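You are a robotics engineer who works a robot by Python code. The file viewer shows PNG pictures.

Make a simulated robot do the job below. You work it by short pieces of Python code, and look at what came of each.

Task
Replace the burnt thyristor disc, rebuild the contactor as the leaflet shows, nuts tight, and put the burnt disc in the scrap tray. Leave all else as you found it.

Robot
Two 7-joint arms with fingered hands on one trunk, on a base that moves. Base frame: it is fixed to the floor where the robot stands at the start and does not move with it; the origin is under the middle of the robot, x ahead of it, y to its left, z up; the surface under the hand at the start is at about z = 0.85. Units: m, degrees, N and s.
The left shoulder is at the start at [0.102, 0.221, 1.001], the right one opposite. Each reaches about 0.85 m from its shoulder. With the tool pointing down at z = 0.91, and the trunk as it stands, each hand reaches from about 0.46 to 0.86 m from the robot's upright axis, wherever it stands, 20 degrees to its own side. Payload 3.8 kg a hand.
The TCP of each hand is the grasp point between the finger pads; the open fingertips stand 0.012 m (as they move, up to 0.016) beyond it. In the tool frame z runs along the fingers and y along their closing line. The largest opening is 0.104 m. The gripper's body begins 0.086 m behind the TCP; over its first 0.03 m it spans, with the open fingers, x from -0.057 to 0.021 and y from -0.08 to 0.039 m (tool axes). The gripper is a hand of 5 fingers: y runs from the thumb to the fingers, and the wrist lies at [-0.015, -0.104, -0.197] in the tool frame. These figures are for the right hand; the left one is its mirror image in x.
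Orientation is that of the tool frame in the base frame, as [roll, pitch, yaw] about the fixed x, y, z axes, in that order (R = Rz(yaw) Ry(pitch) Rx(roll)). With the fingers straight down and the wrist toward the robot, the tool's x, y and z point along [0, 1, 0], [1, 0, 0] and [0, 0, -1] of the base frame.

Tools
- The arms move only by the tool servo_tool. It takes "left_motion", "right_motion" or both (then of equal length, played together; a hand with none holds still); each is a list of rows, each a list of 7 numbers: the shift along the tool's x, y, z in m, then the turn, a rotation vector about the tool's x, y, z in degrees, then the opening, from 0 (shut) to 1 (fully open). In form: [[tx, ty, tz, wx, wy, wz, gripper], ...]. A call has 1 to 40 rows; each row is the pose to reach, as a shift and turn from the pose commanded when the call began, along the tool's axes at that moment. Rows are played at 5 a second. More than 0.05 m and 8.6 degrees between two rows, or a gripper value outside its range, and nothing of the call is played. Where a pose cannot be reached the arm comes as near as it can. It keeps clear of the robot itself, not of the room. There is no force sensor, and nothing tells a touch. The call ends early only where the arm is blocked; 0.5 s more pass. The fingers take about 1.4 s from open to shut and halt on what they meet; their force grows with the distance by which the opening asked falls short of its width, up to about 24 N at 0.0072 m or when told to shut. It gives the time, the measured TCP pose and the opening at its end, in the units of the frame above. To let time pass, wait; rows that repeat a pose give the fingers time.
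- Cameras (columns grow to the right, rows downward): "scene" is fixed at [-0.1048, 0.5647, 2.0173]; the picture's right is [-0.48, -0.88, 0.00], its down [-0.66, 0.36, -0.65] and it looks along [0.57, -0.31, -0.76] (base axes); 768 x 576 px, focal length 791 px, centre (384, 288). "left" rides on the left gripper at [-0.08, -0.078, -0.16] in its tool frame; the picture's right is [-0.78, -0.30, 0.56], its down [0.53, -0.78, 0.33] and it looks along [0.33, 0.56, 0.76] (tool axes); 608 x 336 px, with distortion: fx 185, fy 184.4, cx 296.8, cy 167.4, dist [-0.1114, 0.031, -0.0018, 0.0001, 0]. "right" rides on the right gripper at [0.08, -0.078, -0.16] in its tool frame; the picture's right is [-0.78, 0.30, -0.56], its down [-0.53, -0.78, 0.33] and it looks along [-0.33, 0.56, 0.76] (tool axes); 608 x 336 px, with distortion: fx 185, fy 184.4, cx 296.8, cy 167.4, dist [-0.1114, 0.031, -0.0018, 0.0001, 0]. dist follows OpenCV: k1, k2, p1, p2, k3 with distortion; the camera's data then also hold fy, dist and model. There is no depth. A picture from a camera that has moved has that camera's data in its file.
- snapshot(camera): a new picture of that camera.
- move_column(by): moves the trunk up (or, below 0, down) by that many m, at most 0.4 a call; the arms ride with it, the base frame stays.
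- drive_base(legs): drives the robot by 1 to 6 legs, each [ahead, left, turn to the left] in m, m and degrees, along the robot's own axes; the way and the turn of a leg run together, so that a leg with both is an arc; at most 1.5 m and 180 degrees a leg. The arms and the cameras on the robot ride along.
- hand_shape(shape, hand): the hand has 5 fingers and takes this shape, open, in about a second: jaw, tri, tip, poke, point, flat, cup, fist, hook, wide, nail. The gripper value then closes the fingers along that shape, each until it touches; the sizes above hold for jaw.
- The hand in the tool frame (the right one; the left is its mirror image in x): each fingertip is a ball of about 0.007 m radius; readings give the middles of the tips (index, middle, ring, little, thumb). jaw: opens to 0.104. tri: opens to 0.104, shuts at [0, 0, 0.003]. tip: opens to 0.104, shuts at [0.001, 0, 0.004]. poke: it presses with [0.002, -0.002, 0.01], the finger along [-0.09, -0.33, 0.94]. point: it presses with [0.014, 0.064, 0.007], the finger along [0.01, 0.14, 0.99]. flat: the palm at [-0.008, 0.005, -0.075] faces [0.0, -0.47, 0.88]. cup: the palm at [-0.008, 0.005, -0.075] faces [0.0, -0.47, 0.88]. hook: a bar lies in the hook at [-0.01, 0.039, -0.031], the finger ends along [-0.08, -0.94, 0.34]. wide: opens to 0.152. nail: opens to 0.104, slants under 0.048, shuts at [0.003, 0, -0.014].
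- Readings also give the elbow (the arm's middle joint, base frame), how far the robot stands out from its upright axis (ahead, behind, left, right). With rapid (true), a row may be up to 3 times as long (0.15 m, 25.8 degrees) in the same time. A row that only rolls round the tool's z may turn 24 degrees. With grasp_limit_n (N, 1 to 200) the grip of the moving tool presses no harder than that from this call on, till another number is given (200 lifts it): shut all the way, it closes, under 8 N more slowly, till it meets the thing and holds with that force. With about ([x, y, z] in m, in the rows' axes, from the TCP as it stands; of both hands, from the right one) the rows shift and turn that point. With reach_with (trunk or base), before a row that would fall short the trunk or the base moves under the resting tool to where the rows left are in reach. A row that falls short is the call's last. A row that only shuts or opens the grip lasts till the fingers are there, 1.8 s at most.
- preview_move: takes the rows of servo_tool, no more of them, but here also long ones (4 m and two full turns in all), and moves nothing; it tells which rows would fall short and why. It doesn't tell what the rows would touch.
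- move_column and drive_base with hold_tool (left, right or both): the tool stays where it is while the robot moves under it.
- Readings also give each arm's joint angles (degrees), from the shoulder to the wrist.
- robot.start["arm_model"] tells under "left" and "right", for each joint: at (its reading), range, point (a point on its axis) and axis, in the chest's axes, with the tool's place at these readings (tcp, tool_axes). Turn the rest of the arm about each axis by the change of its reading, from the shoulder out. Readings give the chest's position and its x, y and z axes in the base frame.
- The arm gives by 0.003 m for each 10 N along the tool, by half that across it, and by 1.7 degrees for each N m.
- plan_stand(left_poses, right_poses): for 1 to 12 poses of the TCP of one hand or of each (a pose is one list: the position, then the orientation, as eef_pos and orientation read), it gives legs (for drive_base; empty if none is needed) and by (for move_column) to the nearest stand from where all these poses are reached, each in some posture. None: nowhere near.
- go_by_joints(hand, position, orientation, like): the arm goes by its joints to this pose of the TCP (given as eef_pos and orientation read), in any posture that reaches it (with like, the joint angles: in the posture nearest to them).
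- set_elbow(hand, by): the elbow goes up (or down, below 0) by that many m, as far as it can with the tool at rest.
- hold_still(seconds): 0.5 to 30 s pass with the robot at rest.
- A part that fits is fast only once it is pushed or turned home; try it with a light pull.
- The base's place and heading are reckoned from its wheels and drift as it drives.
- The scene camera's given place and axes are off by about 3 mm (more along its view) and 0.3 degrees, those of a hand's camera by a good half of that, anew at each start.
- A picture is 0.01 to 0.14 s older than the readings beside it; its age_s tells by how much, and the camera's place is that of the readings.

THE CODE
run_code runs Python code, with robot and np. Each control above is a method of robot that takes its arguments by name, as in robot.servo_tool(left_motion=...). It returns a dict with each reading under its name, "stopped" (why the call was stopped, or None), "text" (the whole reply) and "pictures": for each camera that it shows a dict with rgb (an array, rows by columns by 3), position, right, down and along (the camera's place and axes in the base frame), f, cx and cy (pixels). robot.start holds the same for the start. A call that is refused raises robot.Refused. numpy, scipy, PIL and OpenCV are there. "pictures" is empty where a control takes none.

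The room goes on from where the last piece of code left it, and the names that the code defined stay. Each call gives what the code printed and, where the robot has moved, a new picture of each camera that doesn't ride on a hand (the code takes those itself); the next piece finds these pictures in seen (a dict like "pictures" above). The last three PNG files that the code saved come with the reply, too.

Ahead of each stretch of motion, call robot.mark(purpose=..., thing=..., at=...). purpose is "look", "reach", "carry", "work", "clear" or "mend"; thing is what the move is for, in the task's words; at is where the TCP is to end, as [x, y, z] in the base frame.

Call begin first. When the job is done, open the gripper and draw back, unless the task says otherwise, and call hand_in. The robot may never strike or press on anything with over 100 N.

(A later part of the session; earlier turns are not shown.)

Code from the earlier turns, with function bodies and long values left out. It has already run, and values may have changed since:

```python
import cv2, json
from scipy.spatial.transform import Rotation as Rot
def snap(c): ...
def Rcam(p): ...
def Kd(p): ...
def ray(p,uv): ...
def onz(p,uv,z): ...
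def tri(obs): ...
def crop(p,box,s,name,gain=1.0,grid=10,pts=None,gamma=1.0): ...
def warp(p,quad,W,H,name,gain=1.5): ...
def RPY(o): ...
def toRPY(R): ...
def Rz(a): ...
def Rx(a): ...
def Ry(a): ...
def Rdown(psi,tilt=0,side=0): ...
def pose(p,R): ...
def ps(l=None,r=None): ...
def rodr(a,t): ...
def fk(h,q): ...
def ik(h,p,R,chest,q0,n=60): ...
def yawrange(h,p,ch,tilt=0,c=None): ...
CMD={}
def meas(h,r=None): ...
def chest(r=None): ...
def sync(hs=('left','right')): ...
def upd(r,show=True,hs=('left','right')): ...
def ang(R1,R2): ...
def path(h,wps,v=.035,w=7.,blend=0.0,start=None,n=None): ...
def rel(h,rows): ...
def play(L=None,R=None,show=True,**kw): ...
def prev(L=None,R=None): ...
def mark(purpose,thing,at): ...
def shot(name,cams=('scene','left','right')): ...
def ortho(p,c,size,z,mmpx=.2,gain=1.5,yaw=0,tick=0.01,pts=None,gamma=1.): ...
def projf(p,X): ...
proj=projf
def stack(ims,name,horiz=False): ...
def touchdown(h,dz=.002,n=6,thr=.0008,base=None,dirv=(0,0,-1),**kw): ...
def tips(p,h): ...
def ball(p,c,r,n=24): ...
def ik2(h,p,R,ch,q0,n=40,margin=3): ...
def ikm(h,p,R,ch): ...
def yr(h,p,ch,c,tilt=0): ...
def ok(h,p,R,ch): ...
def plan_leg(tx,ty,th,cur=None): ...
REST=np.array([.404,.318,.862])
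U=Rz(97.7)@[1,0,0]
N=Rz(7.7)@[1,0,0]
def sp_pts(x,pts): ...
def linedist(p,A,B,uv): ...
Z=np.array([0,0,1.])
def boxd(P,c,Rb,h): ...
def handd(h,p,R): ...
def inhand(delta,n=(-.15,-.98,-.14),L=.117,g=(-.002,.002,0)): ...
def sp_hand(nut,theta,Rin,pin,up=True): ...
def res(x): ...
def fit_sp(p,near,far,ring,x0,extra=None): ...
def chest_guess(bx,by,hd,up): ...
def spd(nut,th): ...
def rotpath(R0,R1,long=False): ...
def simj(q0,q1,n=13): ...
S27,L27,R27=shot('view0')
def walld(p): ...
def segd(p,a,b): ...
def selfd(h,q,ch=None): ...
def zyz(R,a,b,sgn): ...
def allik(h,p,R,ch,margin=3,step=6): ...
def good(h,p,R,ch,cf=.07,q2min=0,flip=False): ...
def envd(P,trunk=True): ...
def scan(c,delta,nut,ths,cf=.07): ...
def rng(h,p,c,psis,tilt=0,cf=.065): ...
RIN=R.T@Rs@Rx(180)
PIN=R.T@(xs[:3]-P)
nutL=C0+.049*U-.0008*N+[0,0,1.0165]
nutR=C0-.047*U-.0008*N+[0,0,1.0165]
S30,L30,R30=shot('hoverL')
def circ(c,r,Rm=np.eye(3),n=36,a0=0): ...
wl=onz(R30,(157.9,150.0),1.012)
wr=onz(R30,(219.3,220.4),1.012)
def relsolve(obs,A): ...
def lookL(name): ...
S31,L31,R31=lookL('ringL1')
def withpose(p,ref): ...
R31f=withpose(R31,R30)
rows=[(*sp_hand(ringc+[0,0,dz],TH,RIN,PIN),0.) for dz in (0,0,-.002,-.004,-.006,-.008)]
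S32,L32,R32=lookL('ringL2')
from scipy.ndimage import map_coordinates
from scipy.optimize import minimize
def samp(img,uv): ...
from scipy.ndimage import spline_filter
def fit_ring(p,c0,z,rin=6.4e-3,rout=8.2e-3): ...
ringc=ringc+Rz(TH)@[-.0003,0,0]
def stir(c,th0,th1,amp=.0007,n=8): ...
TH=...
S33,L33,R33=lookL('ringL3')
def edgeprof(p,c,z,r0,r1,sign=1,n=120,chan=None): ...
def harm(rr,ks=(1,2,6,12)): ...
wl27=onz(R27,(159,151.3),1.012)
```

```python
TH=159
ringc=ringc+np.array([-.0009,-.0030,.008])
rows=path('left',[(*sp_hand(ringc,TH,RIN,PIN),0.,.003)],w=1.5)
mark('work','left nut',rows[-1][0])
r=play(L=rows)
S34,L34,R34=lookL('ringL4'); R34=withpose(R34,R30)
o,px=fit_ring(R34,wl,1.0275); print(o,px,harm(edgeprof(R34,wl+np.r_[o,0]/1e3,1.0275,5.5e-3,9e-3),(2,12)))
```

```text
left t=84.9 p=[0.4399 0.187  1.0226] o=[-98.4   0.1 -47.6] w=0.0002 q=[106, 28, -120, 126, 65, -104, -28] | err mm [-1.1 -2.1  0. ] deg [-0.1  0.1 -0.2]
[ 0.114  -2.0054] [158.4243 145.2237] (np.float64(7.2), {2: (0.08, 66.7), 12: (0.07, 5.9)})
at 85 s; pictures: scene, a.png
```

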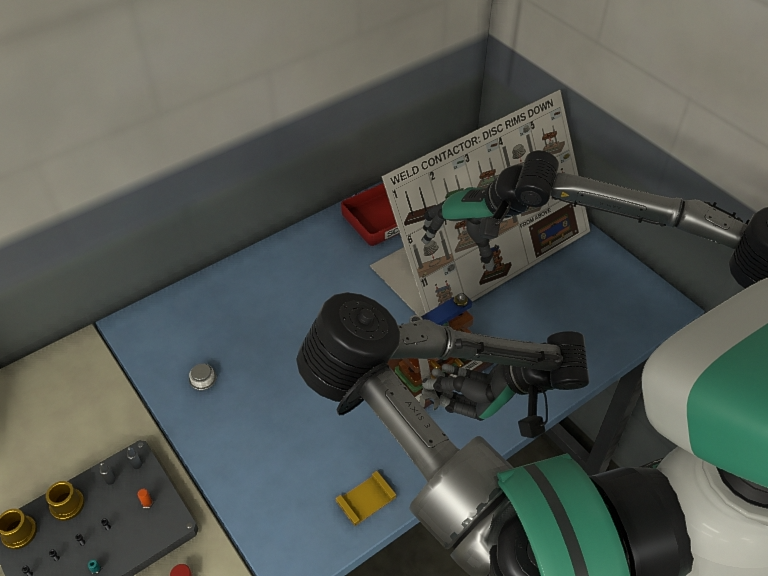

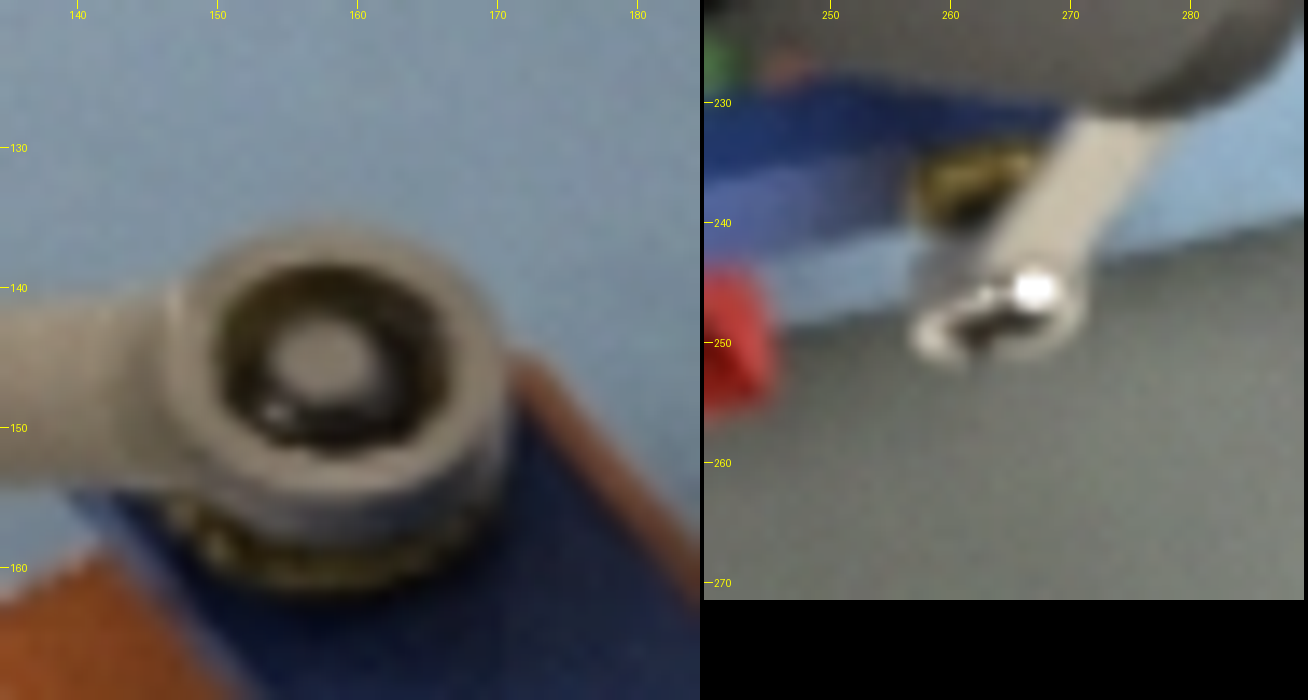

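```python
def ringpos(w,z=1.0275,ref=None):
    q=withpose(snap('right'),ref or R30); o,px=fit_ring(q,w,z); h=harm(edgeprof(q,w+np.r_[o,0]/1e3,z,5.5e-3,9e-3),(2,12))
    return o,px,h
TH=161.5; o=np.array([.114,-2.0])
for i in range(4):
    ringc=ringc-np.r_[o,0]/1e3*.85
    r=play(L=[(*sp_hand(ringc,TH,RIN,PIN),0.)]*1,show=False)
    o,px,h=ringpos(wl); print(o,px,h,(meas('left')[0]-CMD['left'][0])*1e3)
    if np.linalg.norm(o)<.45: break
S35,L35,R35=lookL('ringL5')
```

```text
[-0.9439 -1.6196] [157.0732 145.2956] (np.float64(7.2), {2: (0.09, 77.4), 12: (0.05, 12.2)}) [ 0.5372 -0.8042  0.5047]
[-0.0043 -0.4832] [157.486  143.9485] (np.float64(7.1), {2: (0.06, 119.7), 12: (0.04, 0.1)}) [ 1.2348 -1.2808 -0.8953]
[ 0.118  -0.3252] [157.5342 143.765 ] (np.float64(7.09), {2: (0.12, 128.0), 12: (0.04, 23.8)}) [ 1.2311 -1.5915 -0.8953]
at 87 s; pictures: scene, a.png
```

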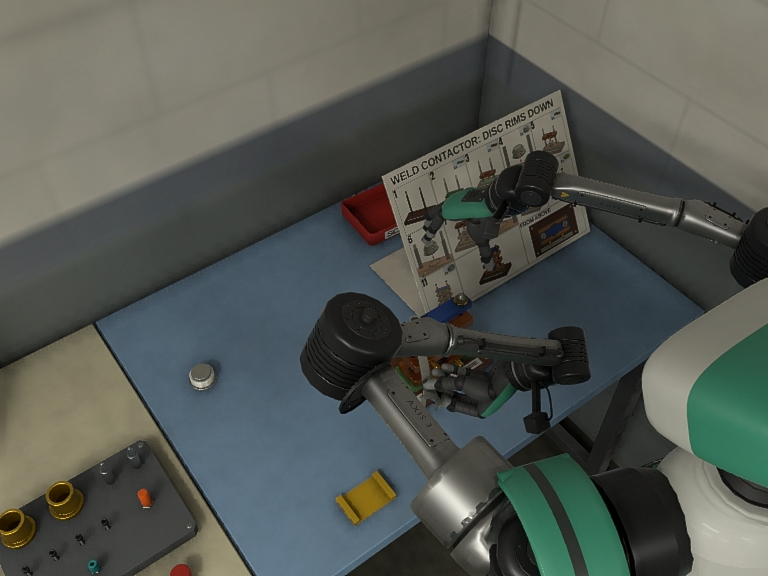

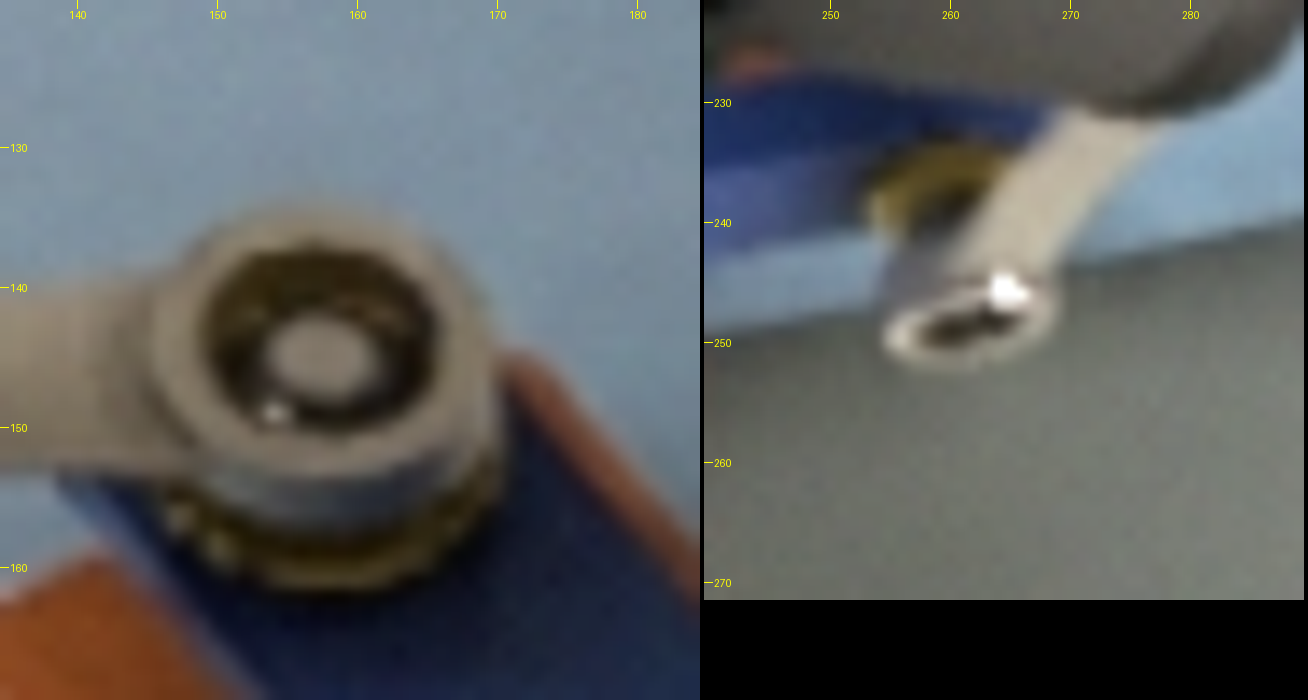

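```python
def shank_angle(p,c,z,th,s0=.016,s1=.06):
    g=spline_filter(p['rgb'].astype(float)@np.array([1,0,-1.]),3); d=Rz(th)@[1,0,0]; n=Rz(th)@[0,1,0]; ts=np.linspace(-.014,.014,113); out=[]
    for s in np.linspace(s0,s1,12):
        v=samp(g,proj(p,np.array([c[0],c[1],z])+s*d+np.outer(ts,n))); gr=np.gradient(v); a=np.maximum(gr-.5*gr.max(),0)**2; b=np.maximum(-gr-.5*(-gr).max(),0)**2
        out.append((s,(a@ts)/a.sum(),(b@ts)/b.sum()))
    out=np.array(out); k=np.polyfit(out[:,0],out[:,1:].mean(1),1)
    return th+np.degrees(np.arctan(k[0])),k[1]*1e3,np.median(out[:,2]-out[:,1])*1e3
for p,th in ((R31,141),(R33,157),(R34,159),(R35,161.5)): print(th,shank_angle(withpose(p,R30),wl,1.025,th,.02,.07))
rows=[(*sp_hand(ringc+[0,0,dz],TH,RIN,PIN),0.) for dz in (-.002,-.004,-.006)]
r=play(L=rows); ringc=ringc+[0,0,-.006]
print(ringpos(wl))
S36,L36,R36=lookL('ringL6'); print(shank_angle(withpose(R36,R30),wl,1.023,TH,.02,.07))
```

```text
141 (np.float64(139.95259746540273), np.float64(0.4620341365448592), np.float64(12.78582632059359))
157 (np.float64(158.9600402591273), np.float64(-2.6400606329365073), np.float64(12.561425622665164))
159 (np.float64(159.05709700519913), np.float64(2.193162554231642), np.float64(13.019465405258165))
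161.5 (np.float64(159.53147149395357), np.float64(1.2260354303246506), np.float64(12.9782345203782))
left t=87.8 p=[0.4404 0.189  1.0158] o=[-98.3   0.  -44.9] w=0.0002 q=[105, 27, -120, 124, 66, -105, -26] | err mm [ 0.5  1.3 -0.8] deg [-0.1 -0.1 -0. ]
(array([-1.1911,  0.3073]), array([155.7754, 143.7133]), (np.float64(7.18), {2: (0.04, 46.8), 12: (0.05, 7.9)}))
(np.float64(156.0543594264798), np.float64(4.239362145740262), np.float64(12.999835324126249))
at 88 s; pictures: scene, a.png
```

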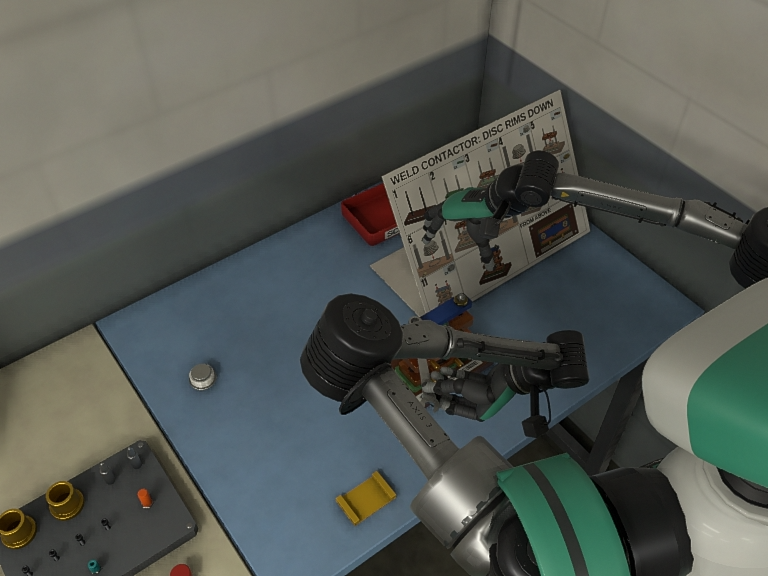

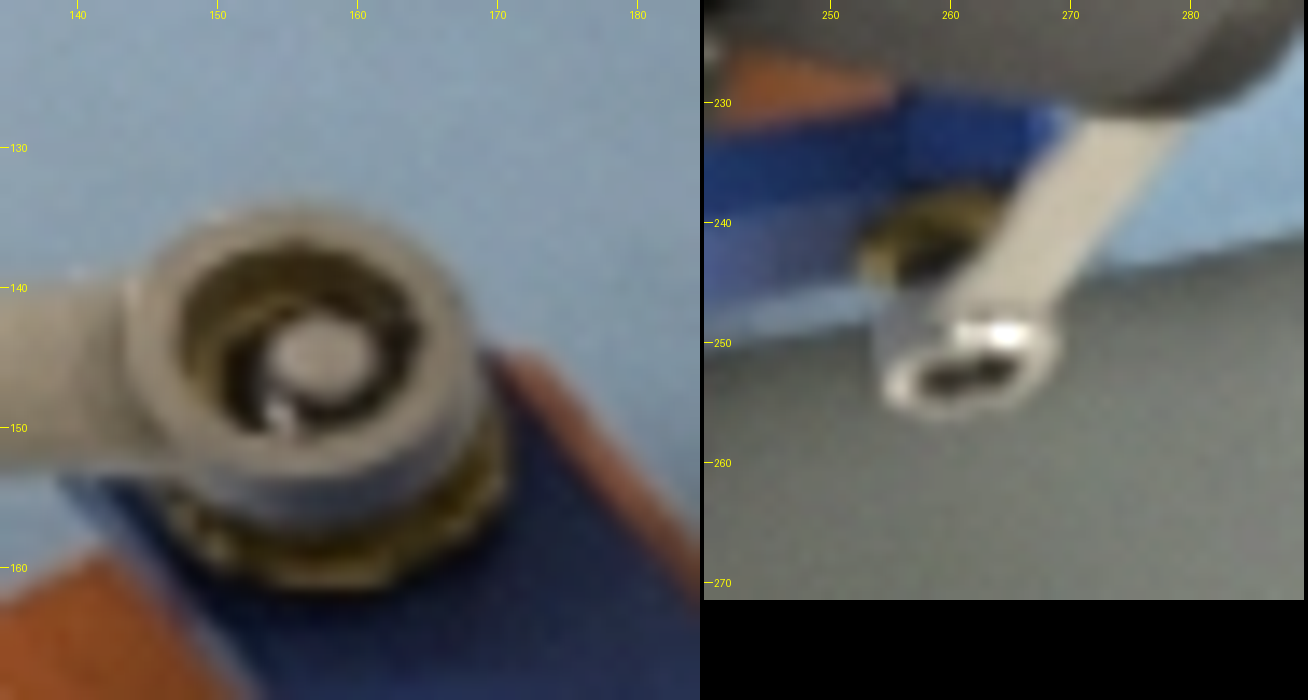

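```python
TH=160.3
for i in range(5):
    ringc=ringc+Rz(TH)@[-.0005,0,0]
    r=play(L=[(*sp_hand(ringc,TH,RIN,PIN),0.)],show=False)
    o,px,h=ringpos(wl); print(o,Rz(-TH)@np.r_[o,0],px)
    if px[1]>145.3: break
S37,L37,R37=lookL('ringL7'); print(shank_angle(withpose(R37,R30),wl,1.023,TH,.02,.07))
```

```text
[-0.79    0.0939] [0.7754 0.1779 0.    ] [156.3263 143.7462]
[-0.7819  0.1171] [0.7756 0.1533 0.    ] [156.3226 143.7229]
[-0.3429  0.0583] [0.3424 0.0607 0.    ] [156.831  143.6073]
[-0.1359  0.0336] [0.1393 0.0141 0.    ] [157.0686 143.5502]
[1.3762 0.0181] [-1.2896 -0.4809  0.    ] [158.7082 142.9932]
(np.float64(158.3192105750453), np.float64(1.0682218978199445), np.float64(13.117041753210387))
at 90 s; pictures: scene, a.png
```

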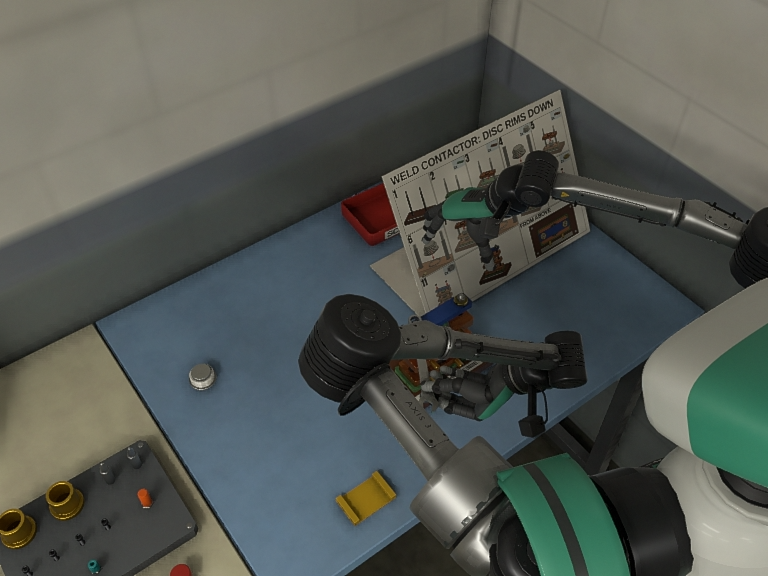

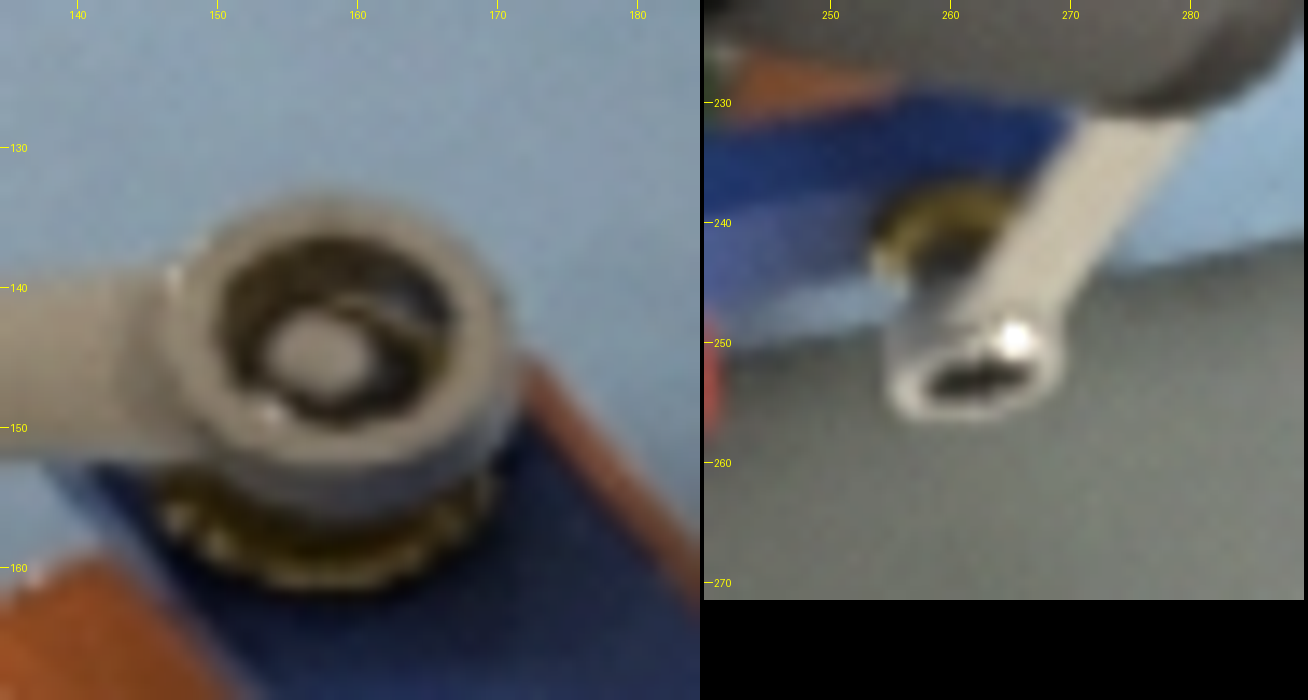

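```python
from scipy.ndimage import gaussian_filter
from matplotlib.path import Path
```

```text
Traceback (most recent call last):
  File "code87", line 3, in <module>
    from matplotlib.path import Path
ModuleNotFoundError: No module named 'matplotlib'
at 90 s; pictures: none, as the robot has not moved
```

```python
from scipy.ndimage import gaussian_filter
def render_poly(p,polys,box,ss=8,sig=.7,bg=150):
    W,H=box[2]-box[0],box[3]-box[1]; im=np.full((H*ss,W*ss),bg,np.float32)
    for P3,val in polys:
        uv=(proj(p,P3)-box[:2]+.5)*ss-.5; cv2.fillPoly(im,[np.round(uv*16).astype(np.int32)],float(val),shift=4)
    im=im.reshape(H,ss,W,ss).mean((1,3)); im=gaussian_filter(im,sig)
    full=np.full(p['rgb'].shape,bg,np.float32); full[box[1]:box[3],box[0]:box[2]]=im[...,None]; q=dict(p); q['rgb']=full; return q
def star(c,ro,ri,a0):
    t=np.radians(a0+15*np.arange(24)); rr=np.where(np.arange(24)%2,ri,ro); return np.array(c)+np.stack([rr*np.cos(t),rr*np.sin(t),0*t],1)
c=wl+[.0019,-.00064,.039]
# edge blur from the ring's own inner edge
def espread(p,c):
    g=spline_filter(p['rgb'].astype(float).mean(2),3); px=proj(p,c)[0]; vs=np.linspace(-11,-3,81)
    v=np.mean([samp(g,np.c_[np.full(81,px[0]+du),px[1]+vs]) for du in (-1,0,1)],0); d=-np.gradient(v); d=np.maximum(d-.1*d.max(),0); m=d@vs/d.sum(); return np.sqrt(d@(vs-m)**2/d.sum())
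print('real',espread(R30,c),harm(edgeprof(R30,c,c[2],5.5e-3,9e-3),(2,12)))
ims=[crop(R30,(140,116,178,150),11,None,1.6,grid=0)]
for nm,poly in (('star',star(c,.00765,.00686,0)),('12gon',circ(c,.00735,n=12))):
    for sg in (.3,.5,.7):
        q=render_poly(R30,[(poly,20)],np.array([130,105,190,160]),sig=sg,bg=110)
        print(nm,sg,espread(q,c),harm(edgeprof(q,c,c[2],5.5e-3,9e-3),(2,12)))
        if sg==.5: ims.append(crop(q,(140,116,178,150),11,None,1.6,grid=0))
stack(ims,'a.png',True)
```

```text
real 0.39063719196870705 (np.float64(7.21), {2: (0.21, 165.6), 12: (0.08, 25.7)})
star 0.3 0.3879051866028997 (np.float64(7.24), {2: (0.02, 85.6), 12: (0.25, 0.6)})
star 0.5 0.45893723705212963 (np.float64(7.24), {2: (0.02, 84.8), 12: (0.23, 0.5)})
star 0.7 0.6309007140370976 (np.float64(7.23), {2: (0.02, 75.3), 12: (0.19, 0.4)})
12gon 0.3 0.36108763143085826 (np.float64(7.23), {2: (0.02, 60.3), 12: (0.1, 0.6)})
12gon 0.5 0.4206009242378107 (np.float64(7.23), {2: (0.02, 54.8), 12: (0.09, 0.6)})
12gon 0.7 0.5979181809411517 (np.float64(7.21), {2: (0.02, 49.2), 12: (0.07, 0.4)})
at 90 s; pictures: a.png
```

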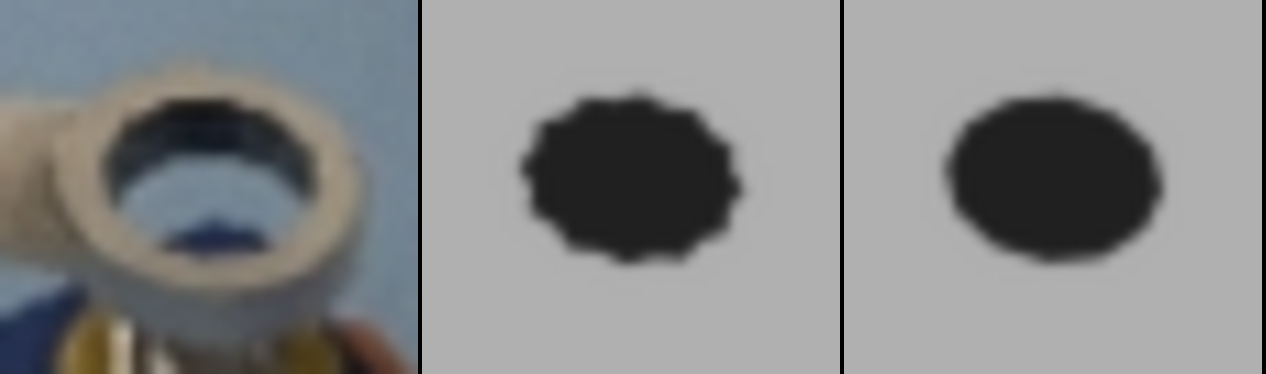

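```python
P,R=meas('left'); x0=np.r_[P+R@PIN,Rot.from_matrix(R@RIN@Rx(180)).as_rotvec()]
# on-edge pose on the rest: head on the right ridge, ring on the table ('13' away from the robot, as it is held)
def edge_pose(psi,ring_xy,zring=.8625,slope=6.3):
    s=-Rz(psi)@[1,0,0]*np.cos(np.radians(slope))+Z*np.sin(np.radians(slope)); n=Rz(psi)@[0,-1,0]; t=np.cross(n,s)
    return np.array([ring_xy[0],ring_xy[1],zring]),np.stack([s,t,n],1)
ringE,RE=edge_pose(95,(REST+.112*U+.008*N)[:2])
Rh=RE@Rx(180)@RIN.T; ph=ringE-Rh@PIN; print(ph,toRPY(Rh))
def fam(h,p,R,c=None,cf=.062):
    g=[a for a in allik(h,p,R,c or chest(),step=4) if a[1]>cf and a[0][5]*(-1 if h=='left' else 1)>0]
    for nm,gg in (('q2<90',[a for a in g if a[0][1]<90]),('q2>90',[a for a in g if a[0][1]>=90])):
        gg.sort(key=lambda a:a[2][2]); 
        if gg: print('   ',nm,len(gg),[(a[0].round(0).astype(int).tolist(),round(float(a[2][2]),2)) for a in (gg[0],gg[len(gg)//2],gg[-1])])
for nm,p,Rr in (('set',ph,Rh),('set+4',ph+[0.02,0,.04],Rh),('new',ringE+.03*RE[:,0],Rdown(95)),('new+6',ringE+.03*RE[:,0]+[.03,0,.06],Rdown(95))):
    print(nm,p); fam('left',p,Rr)
Rin2,pn2=inhand(172,n=(-.05,-.99,-.12),L=.122,g=(0,.001,.001))
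for nm,nut in (('L',nutL),('R',nutR)):
    for th in (135,145,175,205,225):
        p,Rr=sp_hand(nut,th,Rin2,pn2); print(nm,th,p,round(handd('left',p,Rr),3)); fam('left',p,Rr)
```

```text
[0.4068 0.3115 0.8725] [171.7991 -20.0936  94.8552]
set [0.4068 0.3115 0.8725]
    q2<90 32 [([-31, 0, 1, 139, -28, -65, 11], 0.99), ([-26, 43, -12, 139, -18, -81, 48], 1.04), ([92, 71, -138, 139, 6, -87, 100], 1.23)]
    q2>90 2 [([-62, 138, 12, 139, 18, -81, 128], 1.32), ([-61, 141, 10, 139, 20, -80, 132], 1.32), ([-61, 141, 10, 139, 20, -80, 132], 1.32)]
set+4 [0.4268 0.3115 0.9125]
    q2<90 31 [([-23, -2, 2, 141, -26, -73, 3], 0.97), ([-21, 41, -9, 141, -12, -86, 41], 1.03), ([102, 74, -139, 141, 13, -86, 94], 1.24)]
    q2>90 8 [([-60, 116, 22, 141, 18, -83, 104], 1.29), ([-52, 131, 12, 141, 23, -78, 118], 1.34), ([-49, 142, 8, 141, 26, -74, 128], 1.37)]
new [0.3995 0.4004 0.8658]
    q2<90 28 [([-15, -14, 40, 134, 16, -78, -24], 0.97), ([-42, 28, 28, 134, 26, -61, 21], 1.05), ([163, 63, 141, 134, -4, -39, 129], 1.35)]
    q2>90 21 [([110, 119, -143, 134, 22, -46, 61], 1.19), ([5, 109, -55, 134, 3, -38, 112], 1.32), ([-40, 140, -28, 134, -19, -44, 166], 1.39)]
new+6 [0.4295 0.4004 0.9258]
    q2<90 32 [([-6, -6, 38, 136, 14, -90, -17], 0.96), ([-33, 32, 31, 136, 32, -73, 22], 1.04), ([131, -2, 143, 136, -36, -50, -141], 1.41)]
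    q2>90 24 [([129, 128, -143, 136, 36, -62, 41], 1.13), ([30, 112, -64, 136, 28, -38, 88], 1.33), ([-23, 143, -32, 136, -11, -31, 158], 1.44)]
L 135 [0.4699 0.2324 1.0176] 0.075
    q2<90 26 [([29, 47, -13, 87, 98, -111, 86], 1.08), ([92, 69, -106, 87, 137, -82, 70], 1.24), ([117, -4, 141, 87, -119, -94, 4], 1.35)]
    q2>90 2 [([-60, 119, 35, 87, 155, -75, 60], 1.3), ([-57, 122, 29, 87, 158, -73, 57], 1.31), ([-57, 122, 29, 87, 158, -73, 57], 1.31)]
L 145 [0.4561 0.2162 1.0176] 0.07
    q2<90 26 [([17, 39, 3, 99, 91, -112, 97], 1.04), ([57, 76, -65, 99, 127, -77, 85], 1.2), ([123, -5, 144, 99, -115, -87, 6], 1.38)]
    q2>90 5 [([-63, 107, 44, 99, 145, -67, 75], 1.27), ([-52, 113, 28, 99, 152, -64, 69], 1.3), ([-46, 118, 18, 99, 161, -62, 63], 1.33)]
L 175 [0.434  0.157  1.0176] 0.065
    q2<90 22 [([1, 11, 18, 127, 63, -110, 120], 0.96), ([-8, 51, 7, 127, 87, -74, 129], 1.07), ([5, 88, -22, 127, 113, -41, 122], 1.23)]
    q2>90 10 [([-40, 92, 22, 127, 117, -38, 120], 1.25), ([-23, 111, -2, 127, 146, -25, 99], 1.33), ([-28, 140, -9, 127, -138, -27, 35], 1.43)]
L 205 [0.4446 0.0946 1.0176] 0.063
    q2<90 25 [([-10, 0, -1, 142, 29, -92, 145], 0.96), ([-8, 27, -7, 142, 39, -77, 166], 0.99), ([117, 72, -140, 142, 33, -32, -128], 1.27)]
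    q2>90 10 [([-63, 108, 40, 142, 33, -32, -128], 1.27), ([-42, 126, 18, 142, 11, -25, -93], 1.36), ([-37, 141, 10, 142, -13, -25, -58], 1.41)]
L 225 [0.4686 0.0597 1.0176] 0.046
    q2<90 31 [([-9, -5, -18, 139, -2, -84, 166], 0.96), ([37, 53, -59, 139, 21, -72, -130], 1.1), ([123, 38, -142, 139, 22, -51, -74], 1.35)]
    q2>90 2 [([-60, 139, 41, 139, 23, -53, -78], 1.34), ([-57, 142, 38, 139, 22, -51, -74], 1.35), ([-57, 142, 38, 139, 22, -51, -74], 1.35)]
R 135 [0.4827 0.1373 1.0176] 0.001
    q2<90 24 [([35, 32, -15, 86, 87, -112, 94], 1.05), ([68, 58, -74, 86, 124, -82, 86], 1.18), ([115, -18, 141, 86, -106, -96, 12], 1.34)]
R 145 [0.4689 0.1211 1.0176] 0.005
    q2<90 24 [([25, 27, -5, 98, 81, -110, 104], 1.02), ([51, 61, -55, 98, 115, -76, 100], 1.15), ([118, 55, -141, 98, 157, -55, 75], 1.31)]
    q2>90 1 [([-62, 125, 39, 98, 157, -55, 75], 1.31), ([-62, 125, 39, 98, 157, -55, 75], 1.31), ([-62, 125, 39, 98, 157, -55, 75], 1.31)]
R 175 [0.4469 0.0618 1.0176] 0.049
    q2<90 30 [([7, 0, 4, 125, 47, -108, 123], 0.96), ([16, 51, -23, 125, 78, -66, 144], 1.07), ([120, 63, -140, 125, 118, -20, 135], 1.3)]
    q2>90 6 [([-60, 117, 40, 125, 118, -20, 135], 1.3), ([-49, 127, 26, 125, 148, -13, 110], 1.34), ([-41, 140, 14, 125, -142, -13, 48], 1.4)]
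R 205 [ 0.4574 -0.0005  1.0176] 0.065
    q2<90 31 [([0, 0, -19, 133, 16, -86, 158], 0.96), ([47, 51, -65, 133, 36, -59, -148], 1.11), ([125, 34, -143, 133, 18, -32, -82], 1.36)]
    q2>90 2 [([-61, 140, 43, 133, 24, -35, -94], 1.33), ([-58, 143, 40, 133, 21, -33, -88], 1.35), ([-58, 143, 40, 133, 21, -33, -88], 1.35)]
R 225 [ 0.4815 -0.0355  1.0176] 0.064
    q2<90 37 [([11, 4, -37, 125, -4, -84, -168], 0.96), ([69, 36, -88, 125, 24, -74, -112], 1.15), ([132, 4, -143, 125, 31, -43, -50], 1.42)]
at 90 s; pictures: none, as the robot has not moved
```

```python
def jpath(h,q0,q1,n):
    cp,cR=chest(); out=[]
    for f in np.linspace(0,1,n+1)[1:]:
        x,Rr,Pj,A=fk(h,q0+(q1-q0)*f); out.append((cR@x+cp,cR@Rr))
    return out
def clear_rows(rows,h='left',RINx=None,PINx=None,step=2):
    o=[]
    for p,Rh_,g in rows[::step]:
        s='%d'%(handd(h,p,Rh_)*1e3)
        if RINx is not None:
            sp=p+(PINx+np.outer(np.linspace(0,.16,9),RINx[:,0]))@Rh_.T; s+='/%d'%((envd(sp).min()-.011)*1e3)
        o.append(s)
    print(' '.join(o))
P,R=CMD['left']; pa=P+[0,0,.035]
rv=rotpath(R,Rh); print(np.degrees(rv),np.degrees(np.linalg.norm(rv)))
pb=ph+[.02,0,.045]
wp=[(P+[0,0,.02],R,0.,.012)]+[(pa+(pb-pa)*f**1.3+np.array([.02,.03,.05])*np.sin(np.pi*f),Rot.from_rotvec(rv*f).as_matrix()@R,0.) for f in (.08,.25,.5,.75,1)]
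rows=path('left',wp,v=.035,w=7.8,blend=1.)
clear_rows(rows,'left',RIN,PIN); print(len(rows),prev(L=rows+[(ph,Rh,0.)])[:500])
```

```text
[-86.5618 -59.4923  91.4175] 139.24596718763942
47/-18 59/18 67/63 68/97 75/115 87/117 85/113 87/113 93/111 79/84 55/46
21 every row is in reach
left fingertips at the last pose, as now bent (base frame): [[0.414, 0.308, 0.868], [0.412, 0.324, 0.874], [0.401, 0.336, 0.883], [0.405, 0.348, 0.899], [0.401, 0.313, 0.87]]
at 90 s; pictures: scene
```

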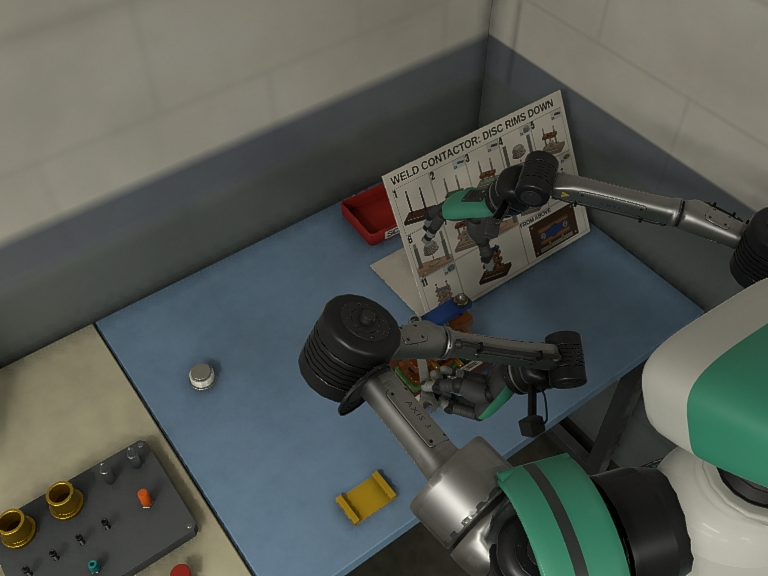

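```python
mark('mend','spanner',pb)
r=play(L=rows)
print(r['left_elbow'],r['left_fingertips'])
S38,L38,R38=shot('back_rest')
crop(L38,(200,140,380,290),7,'c.png',1.5)
ortho(L38,REST+.02*U,(.1,.2),.862,.17,1.5,yaw=7.7).save('b.png')
```

```text
left t=94.8 p=[0.4268 0.3129 0.9172] o=[171.8 -20.1  94.8] w=0.0002 q=[92, 78, -126, 142, 12, -87, 89] | err mm [ 0.   1.4 -0.3] deg [ 0.   0.  -0.1]
[0.233, 0.5496, 1.2253] [[-0.0069, 0.0046, 0.0028], [0.0096, 0.0062, 0.0043], [0.0274, -0.0034, -0.0025], [0.0429, 0.0028, -0.0121], [-0.002, -0.0082, 0.0027]]
at 95 s; pictures: scene, c.png, b.png
```

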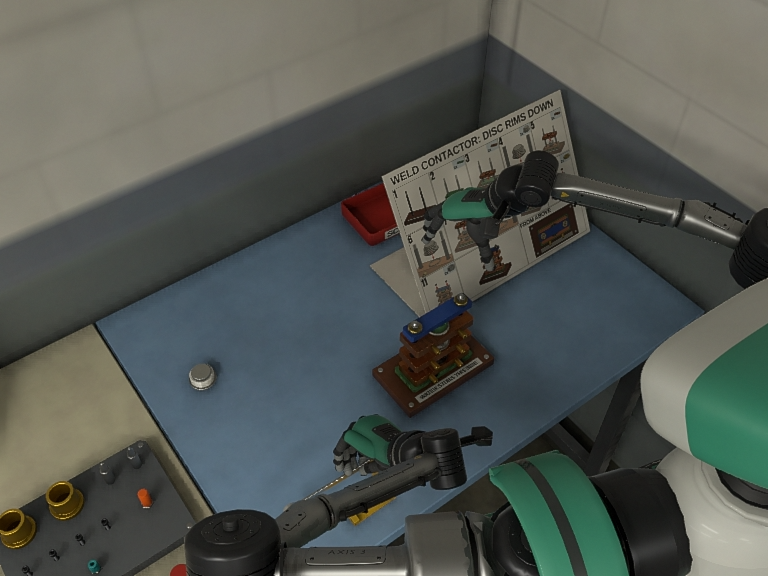

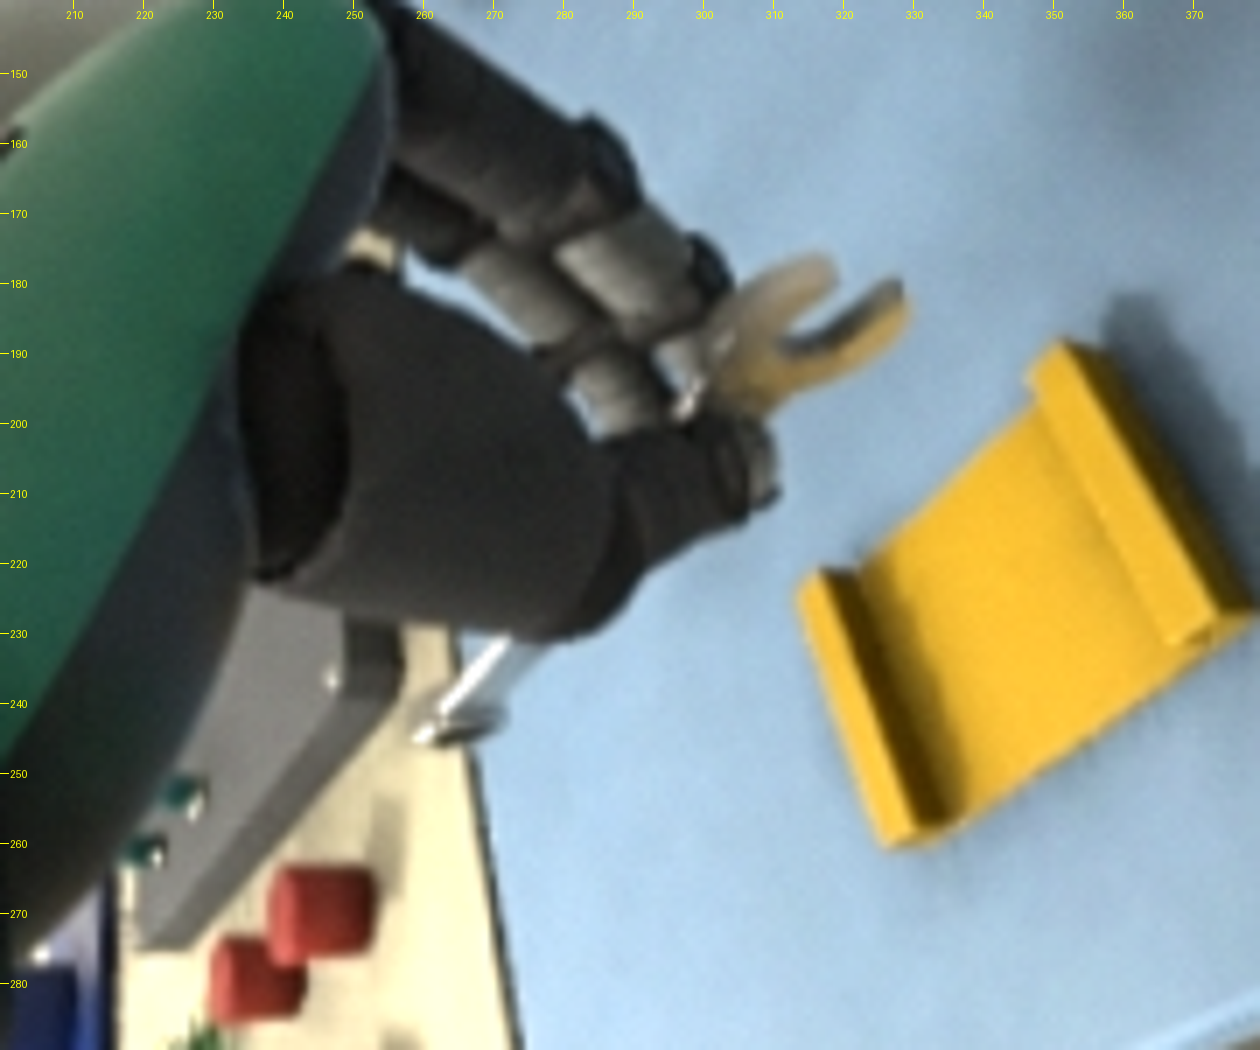

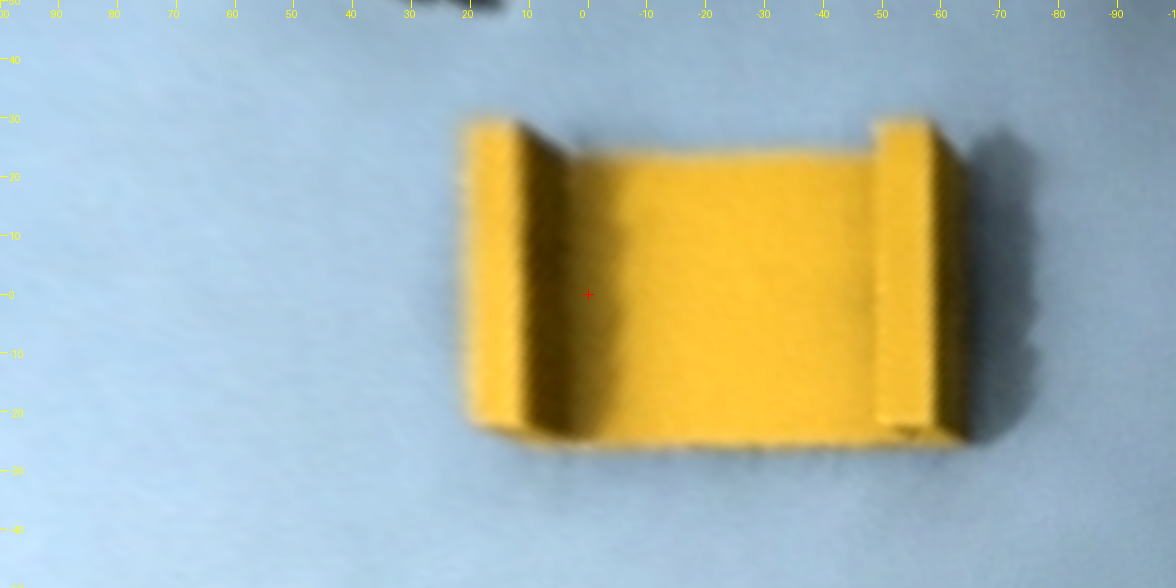

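```python
REST=REST+.0035*N+.001*U
P,R=meas('left'); x0=np.r_[P+R@PIN,Rot.from_matrix(R@RIN@Rx(180)).as_rotvec()]
xs=fit_sp(L38,(317.5,177.5),(328,182),(264.5,241.5),x0,lambda x:[500*((R.T@(sp_pts(x,[[.124,0,0]])[0]-P))[1]+.0005)])
Rs=Rot.from_rotvec(xs[3:]).as_matrix(); RIN=R.T@Rs@Rx(180); PIN=R.T@(xs[:3]-P); print(Rs)
ringE,RE=edge_pose(95,(REST+.114*U+.010*N)[:2])
Rh=RE@Rx(180)@RIN.T; ph=ringE-Rh@PIN; print(ph,toRPY(Rh)); print(np.array(r['left_fingertips'])@Rh.T+ph)
rows=path('left',[(ph+[0,0,.014],Rh,0.,.012),(ph+[0,0,.001],Rh,0.,.004)],w=4,blend=.5)
t=prev(L=rows); print(t[:60]); assert t.startswith('every')
mark('mend','spanner',ph)
r=play(L=rows)
S39,L39,R39=shot('edge_down')
crop(L39,(200,140,380,290),7,'c.png',1.5)
```

```text
[-0.3  0.1  0.3 -0.1 -0.   0.   0.1] world ring [0.425  0.4292 0.9037]
tool ring [0.1044 0.0003 0.0531]
[[-0.8833 -0.4666 -0.0459]
 [-0.0043 -0.0897  0.996 ]
 [-0.4688  0.8799  0.0772]]
axis pts [[ 0.0108 -0.0001  0.0034]
 [ 0.0019 -0.0002 -0.0012]
 [-0.0069 -0.0002 -0.0059]
 [-0.0193 -0.0003 -0.0125]]
[[ 0.0118  0.0478  0.9988]
 [-0.9912 -0.1309  0.018 ]
 [ 0.1316 -0.9902  0.0459]]
[0.4125 0.3176 0.8734] [174.5302 -21.5216  97.8257]
[[0.4181 0.3128 0.8687]
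 [0.4176 0.3287 0.8735]
 [0.4055 0.3416 0.8855]
 [0.4093 0.3529 0.9006]
 [0.4047 0.316  0.8694]]
every row is in reach
left fingertips at the last pose, as n
left t=96.9 p=[0.4146 0.3182 0.8773] o=[174.3 -21.6  97.7] w=0.0003 q=[82, 73, -123, 137, 12, -89, 95] | err mm [2.1 0.6 2.9] deg [ 0.1 -0.2 -0.2]
at 97 s; pictures: scene, c.png
```

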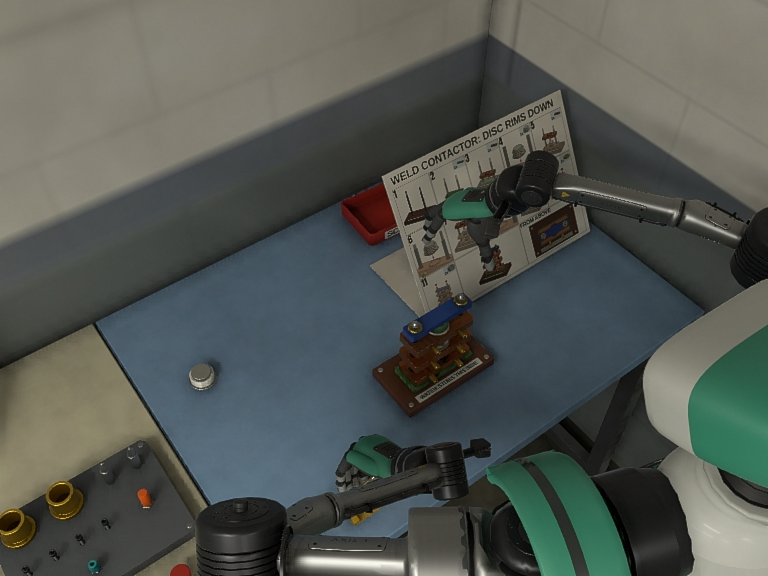

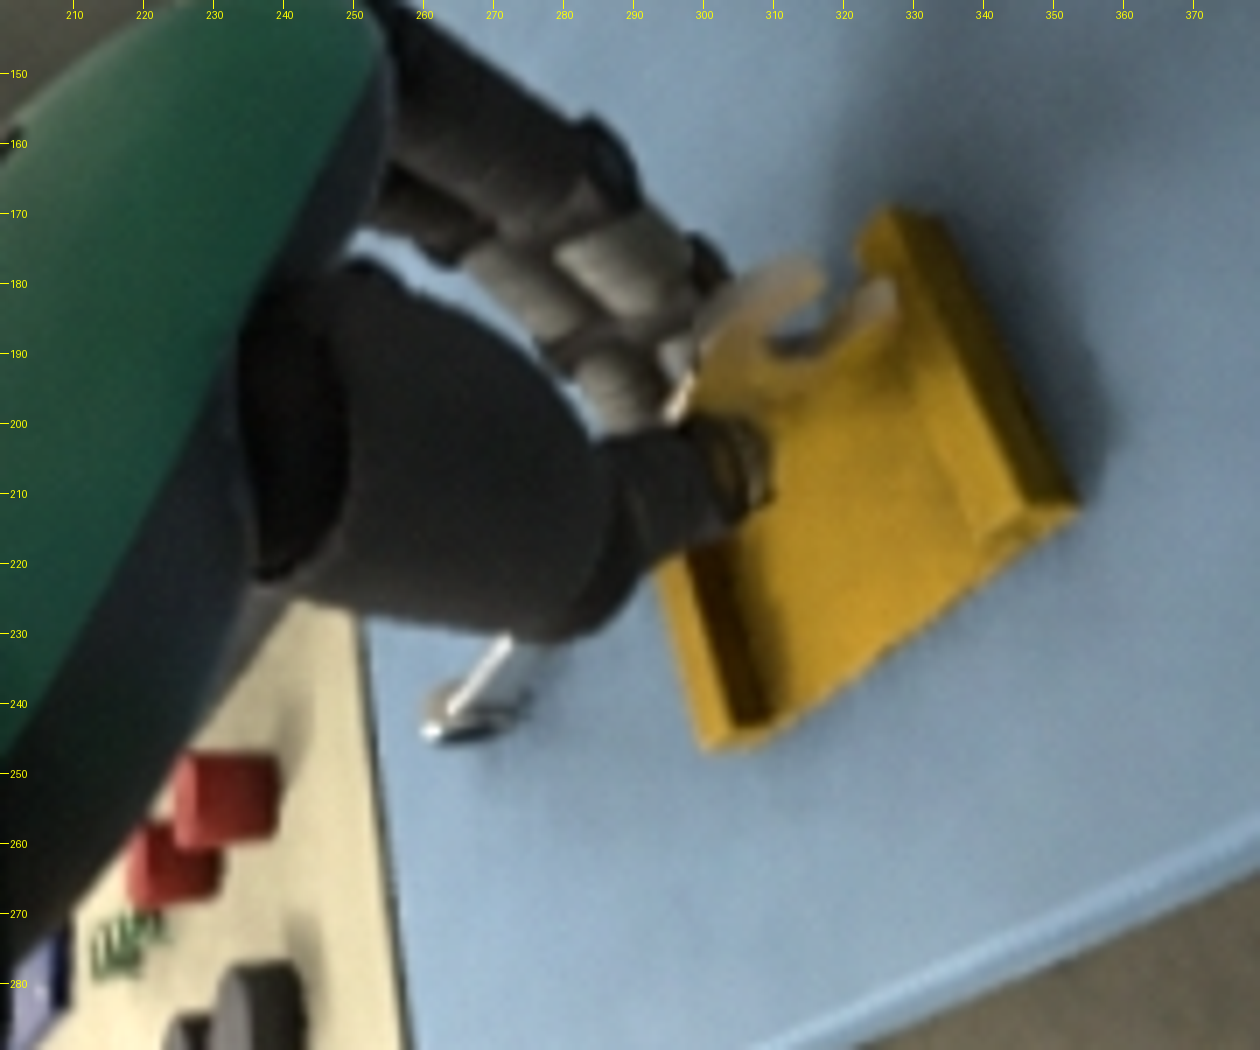

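```python
p=ph+[0.001,0,.0028]
mark('mend','spanner',ringE+.027*RE[:,0]+[0,0,.03])
rows=[(p,Rh,0.),(p,Rh,.05),(p,Rh,.10),(p,Rh,.16),(p,Rh,.24),(p+[0,0,.003],Rh,.32),(p+[0,0,.010],Rh,.36)]
Rg=Rdown(95,0,-10); pn_=ringE+.027*RE[:,0]+[.002,0,.0015]
rows+=path('left',[(p+[0,0.01,.028],Rh,.36,.012),(pn_+[0,0,.035],Rg,.36,.025)],start=rows[-1],blend=.7)
r=play(L=rows)
S40,L40,R40=shot('edge_free')
crop(L40,(240,140,460,290),6,'c.png',1.5)
```

```text
left t=101.7 p=[0.407  0.4059 0.9016] o=[-179.9   10.2   95. ] w=0.0368 q=[80, 117, -113, 134, 37, -29, 64] | err mm [ 0.7 -1.1 -0.4] deg [-0.2  0.1 -0. ]
at 102 s; pictures: scene, c.png
```

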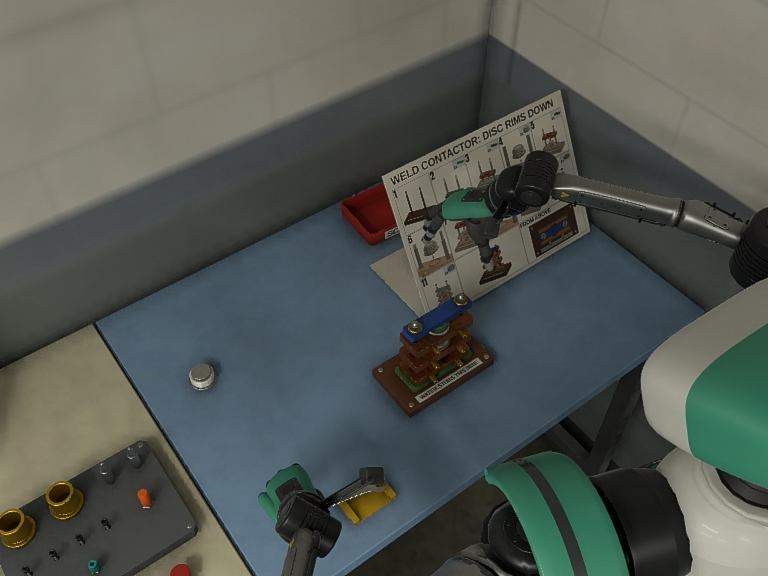

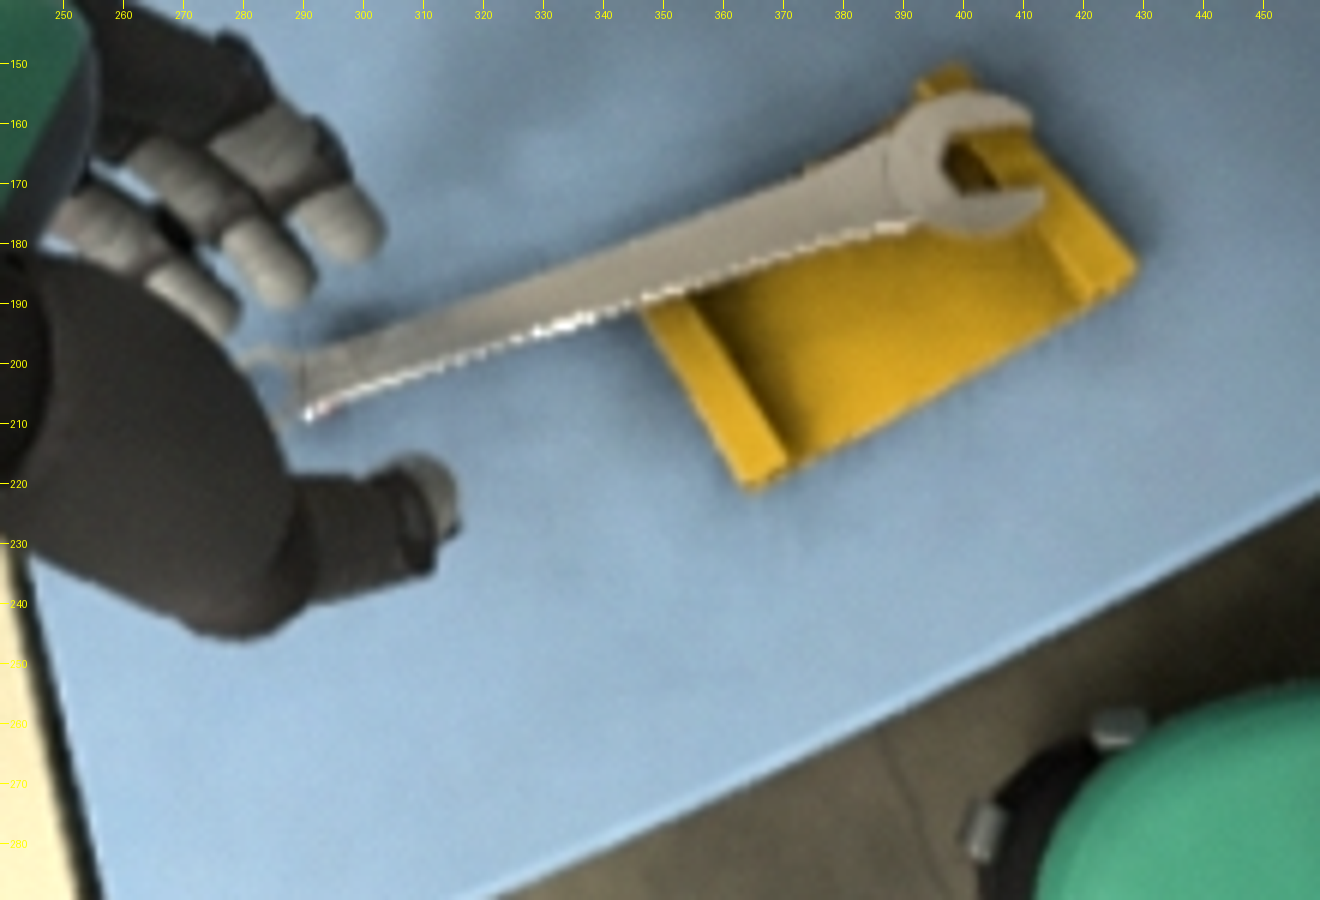

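```python
stack([crop(L40,(270,185,320,225),12,None,1.9),crop(L40,(380,145,430,190),12,None,1.6)],'a.png',True)
stack([ortho(L40,REST+.04*U,(.08,.21),z,.17,1.6,yaw=7.7) for z in (.858,.866)],'b.png')
crop(S40,(270,460,400,550),9,'c.png',1.6)
```

```text
at 102 s; pictures: a.png, b.png, c.png
```

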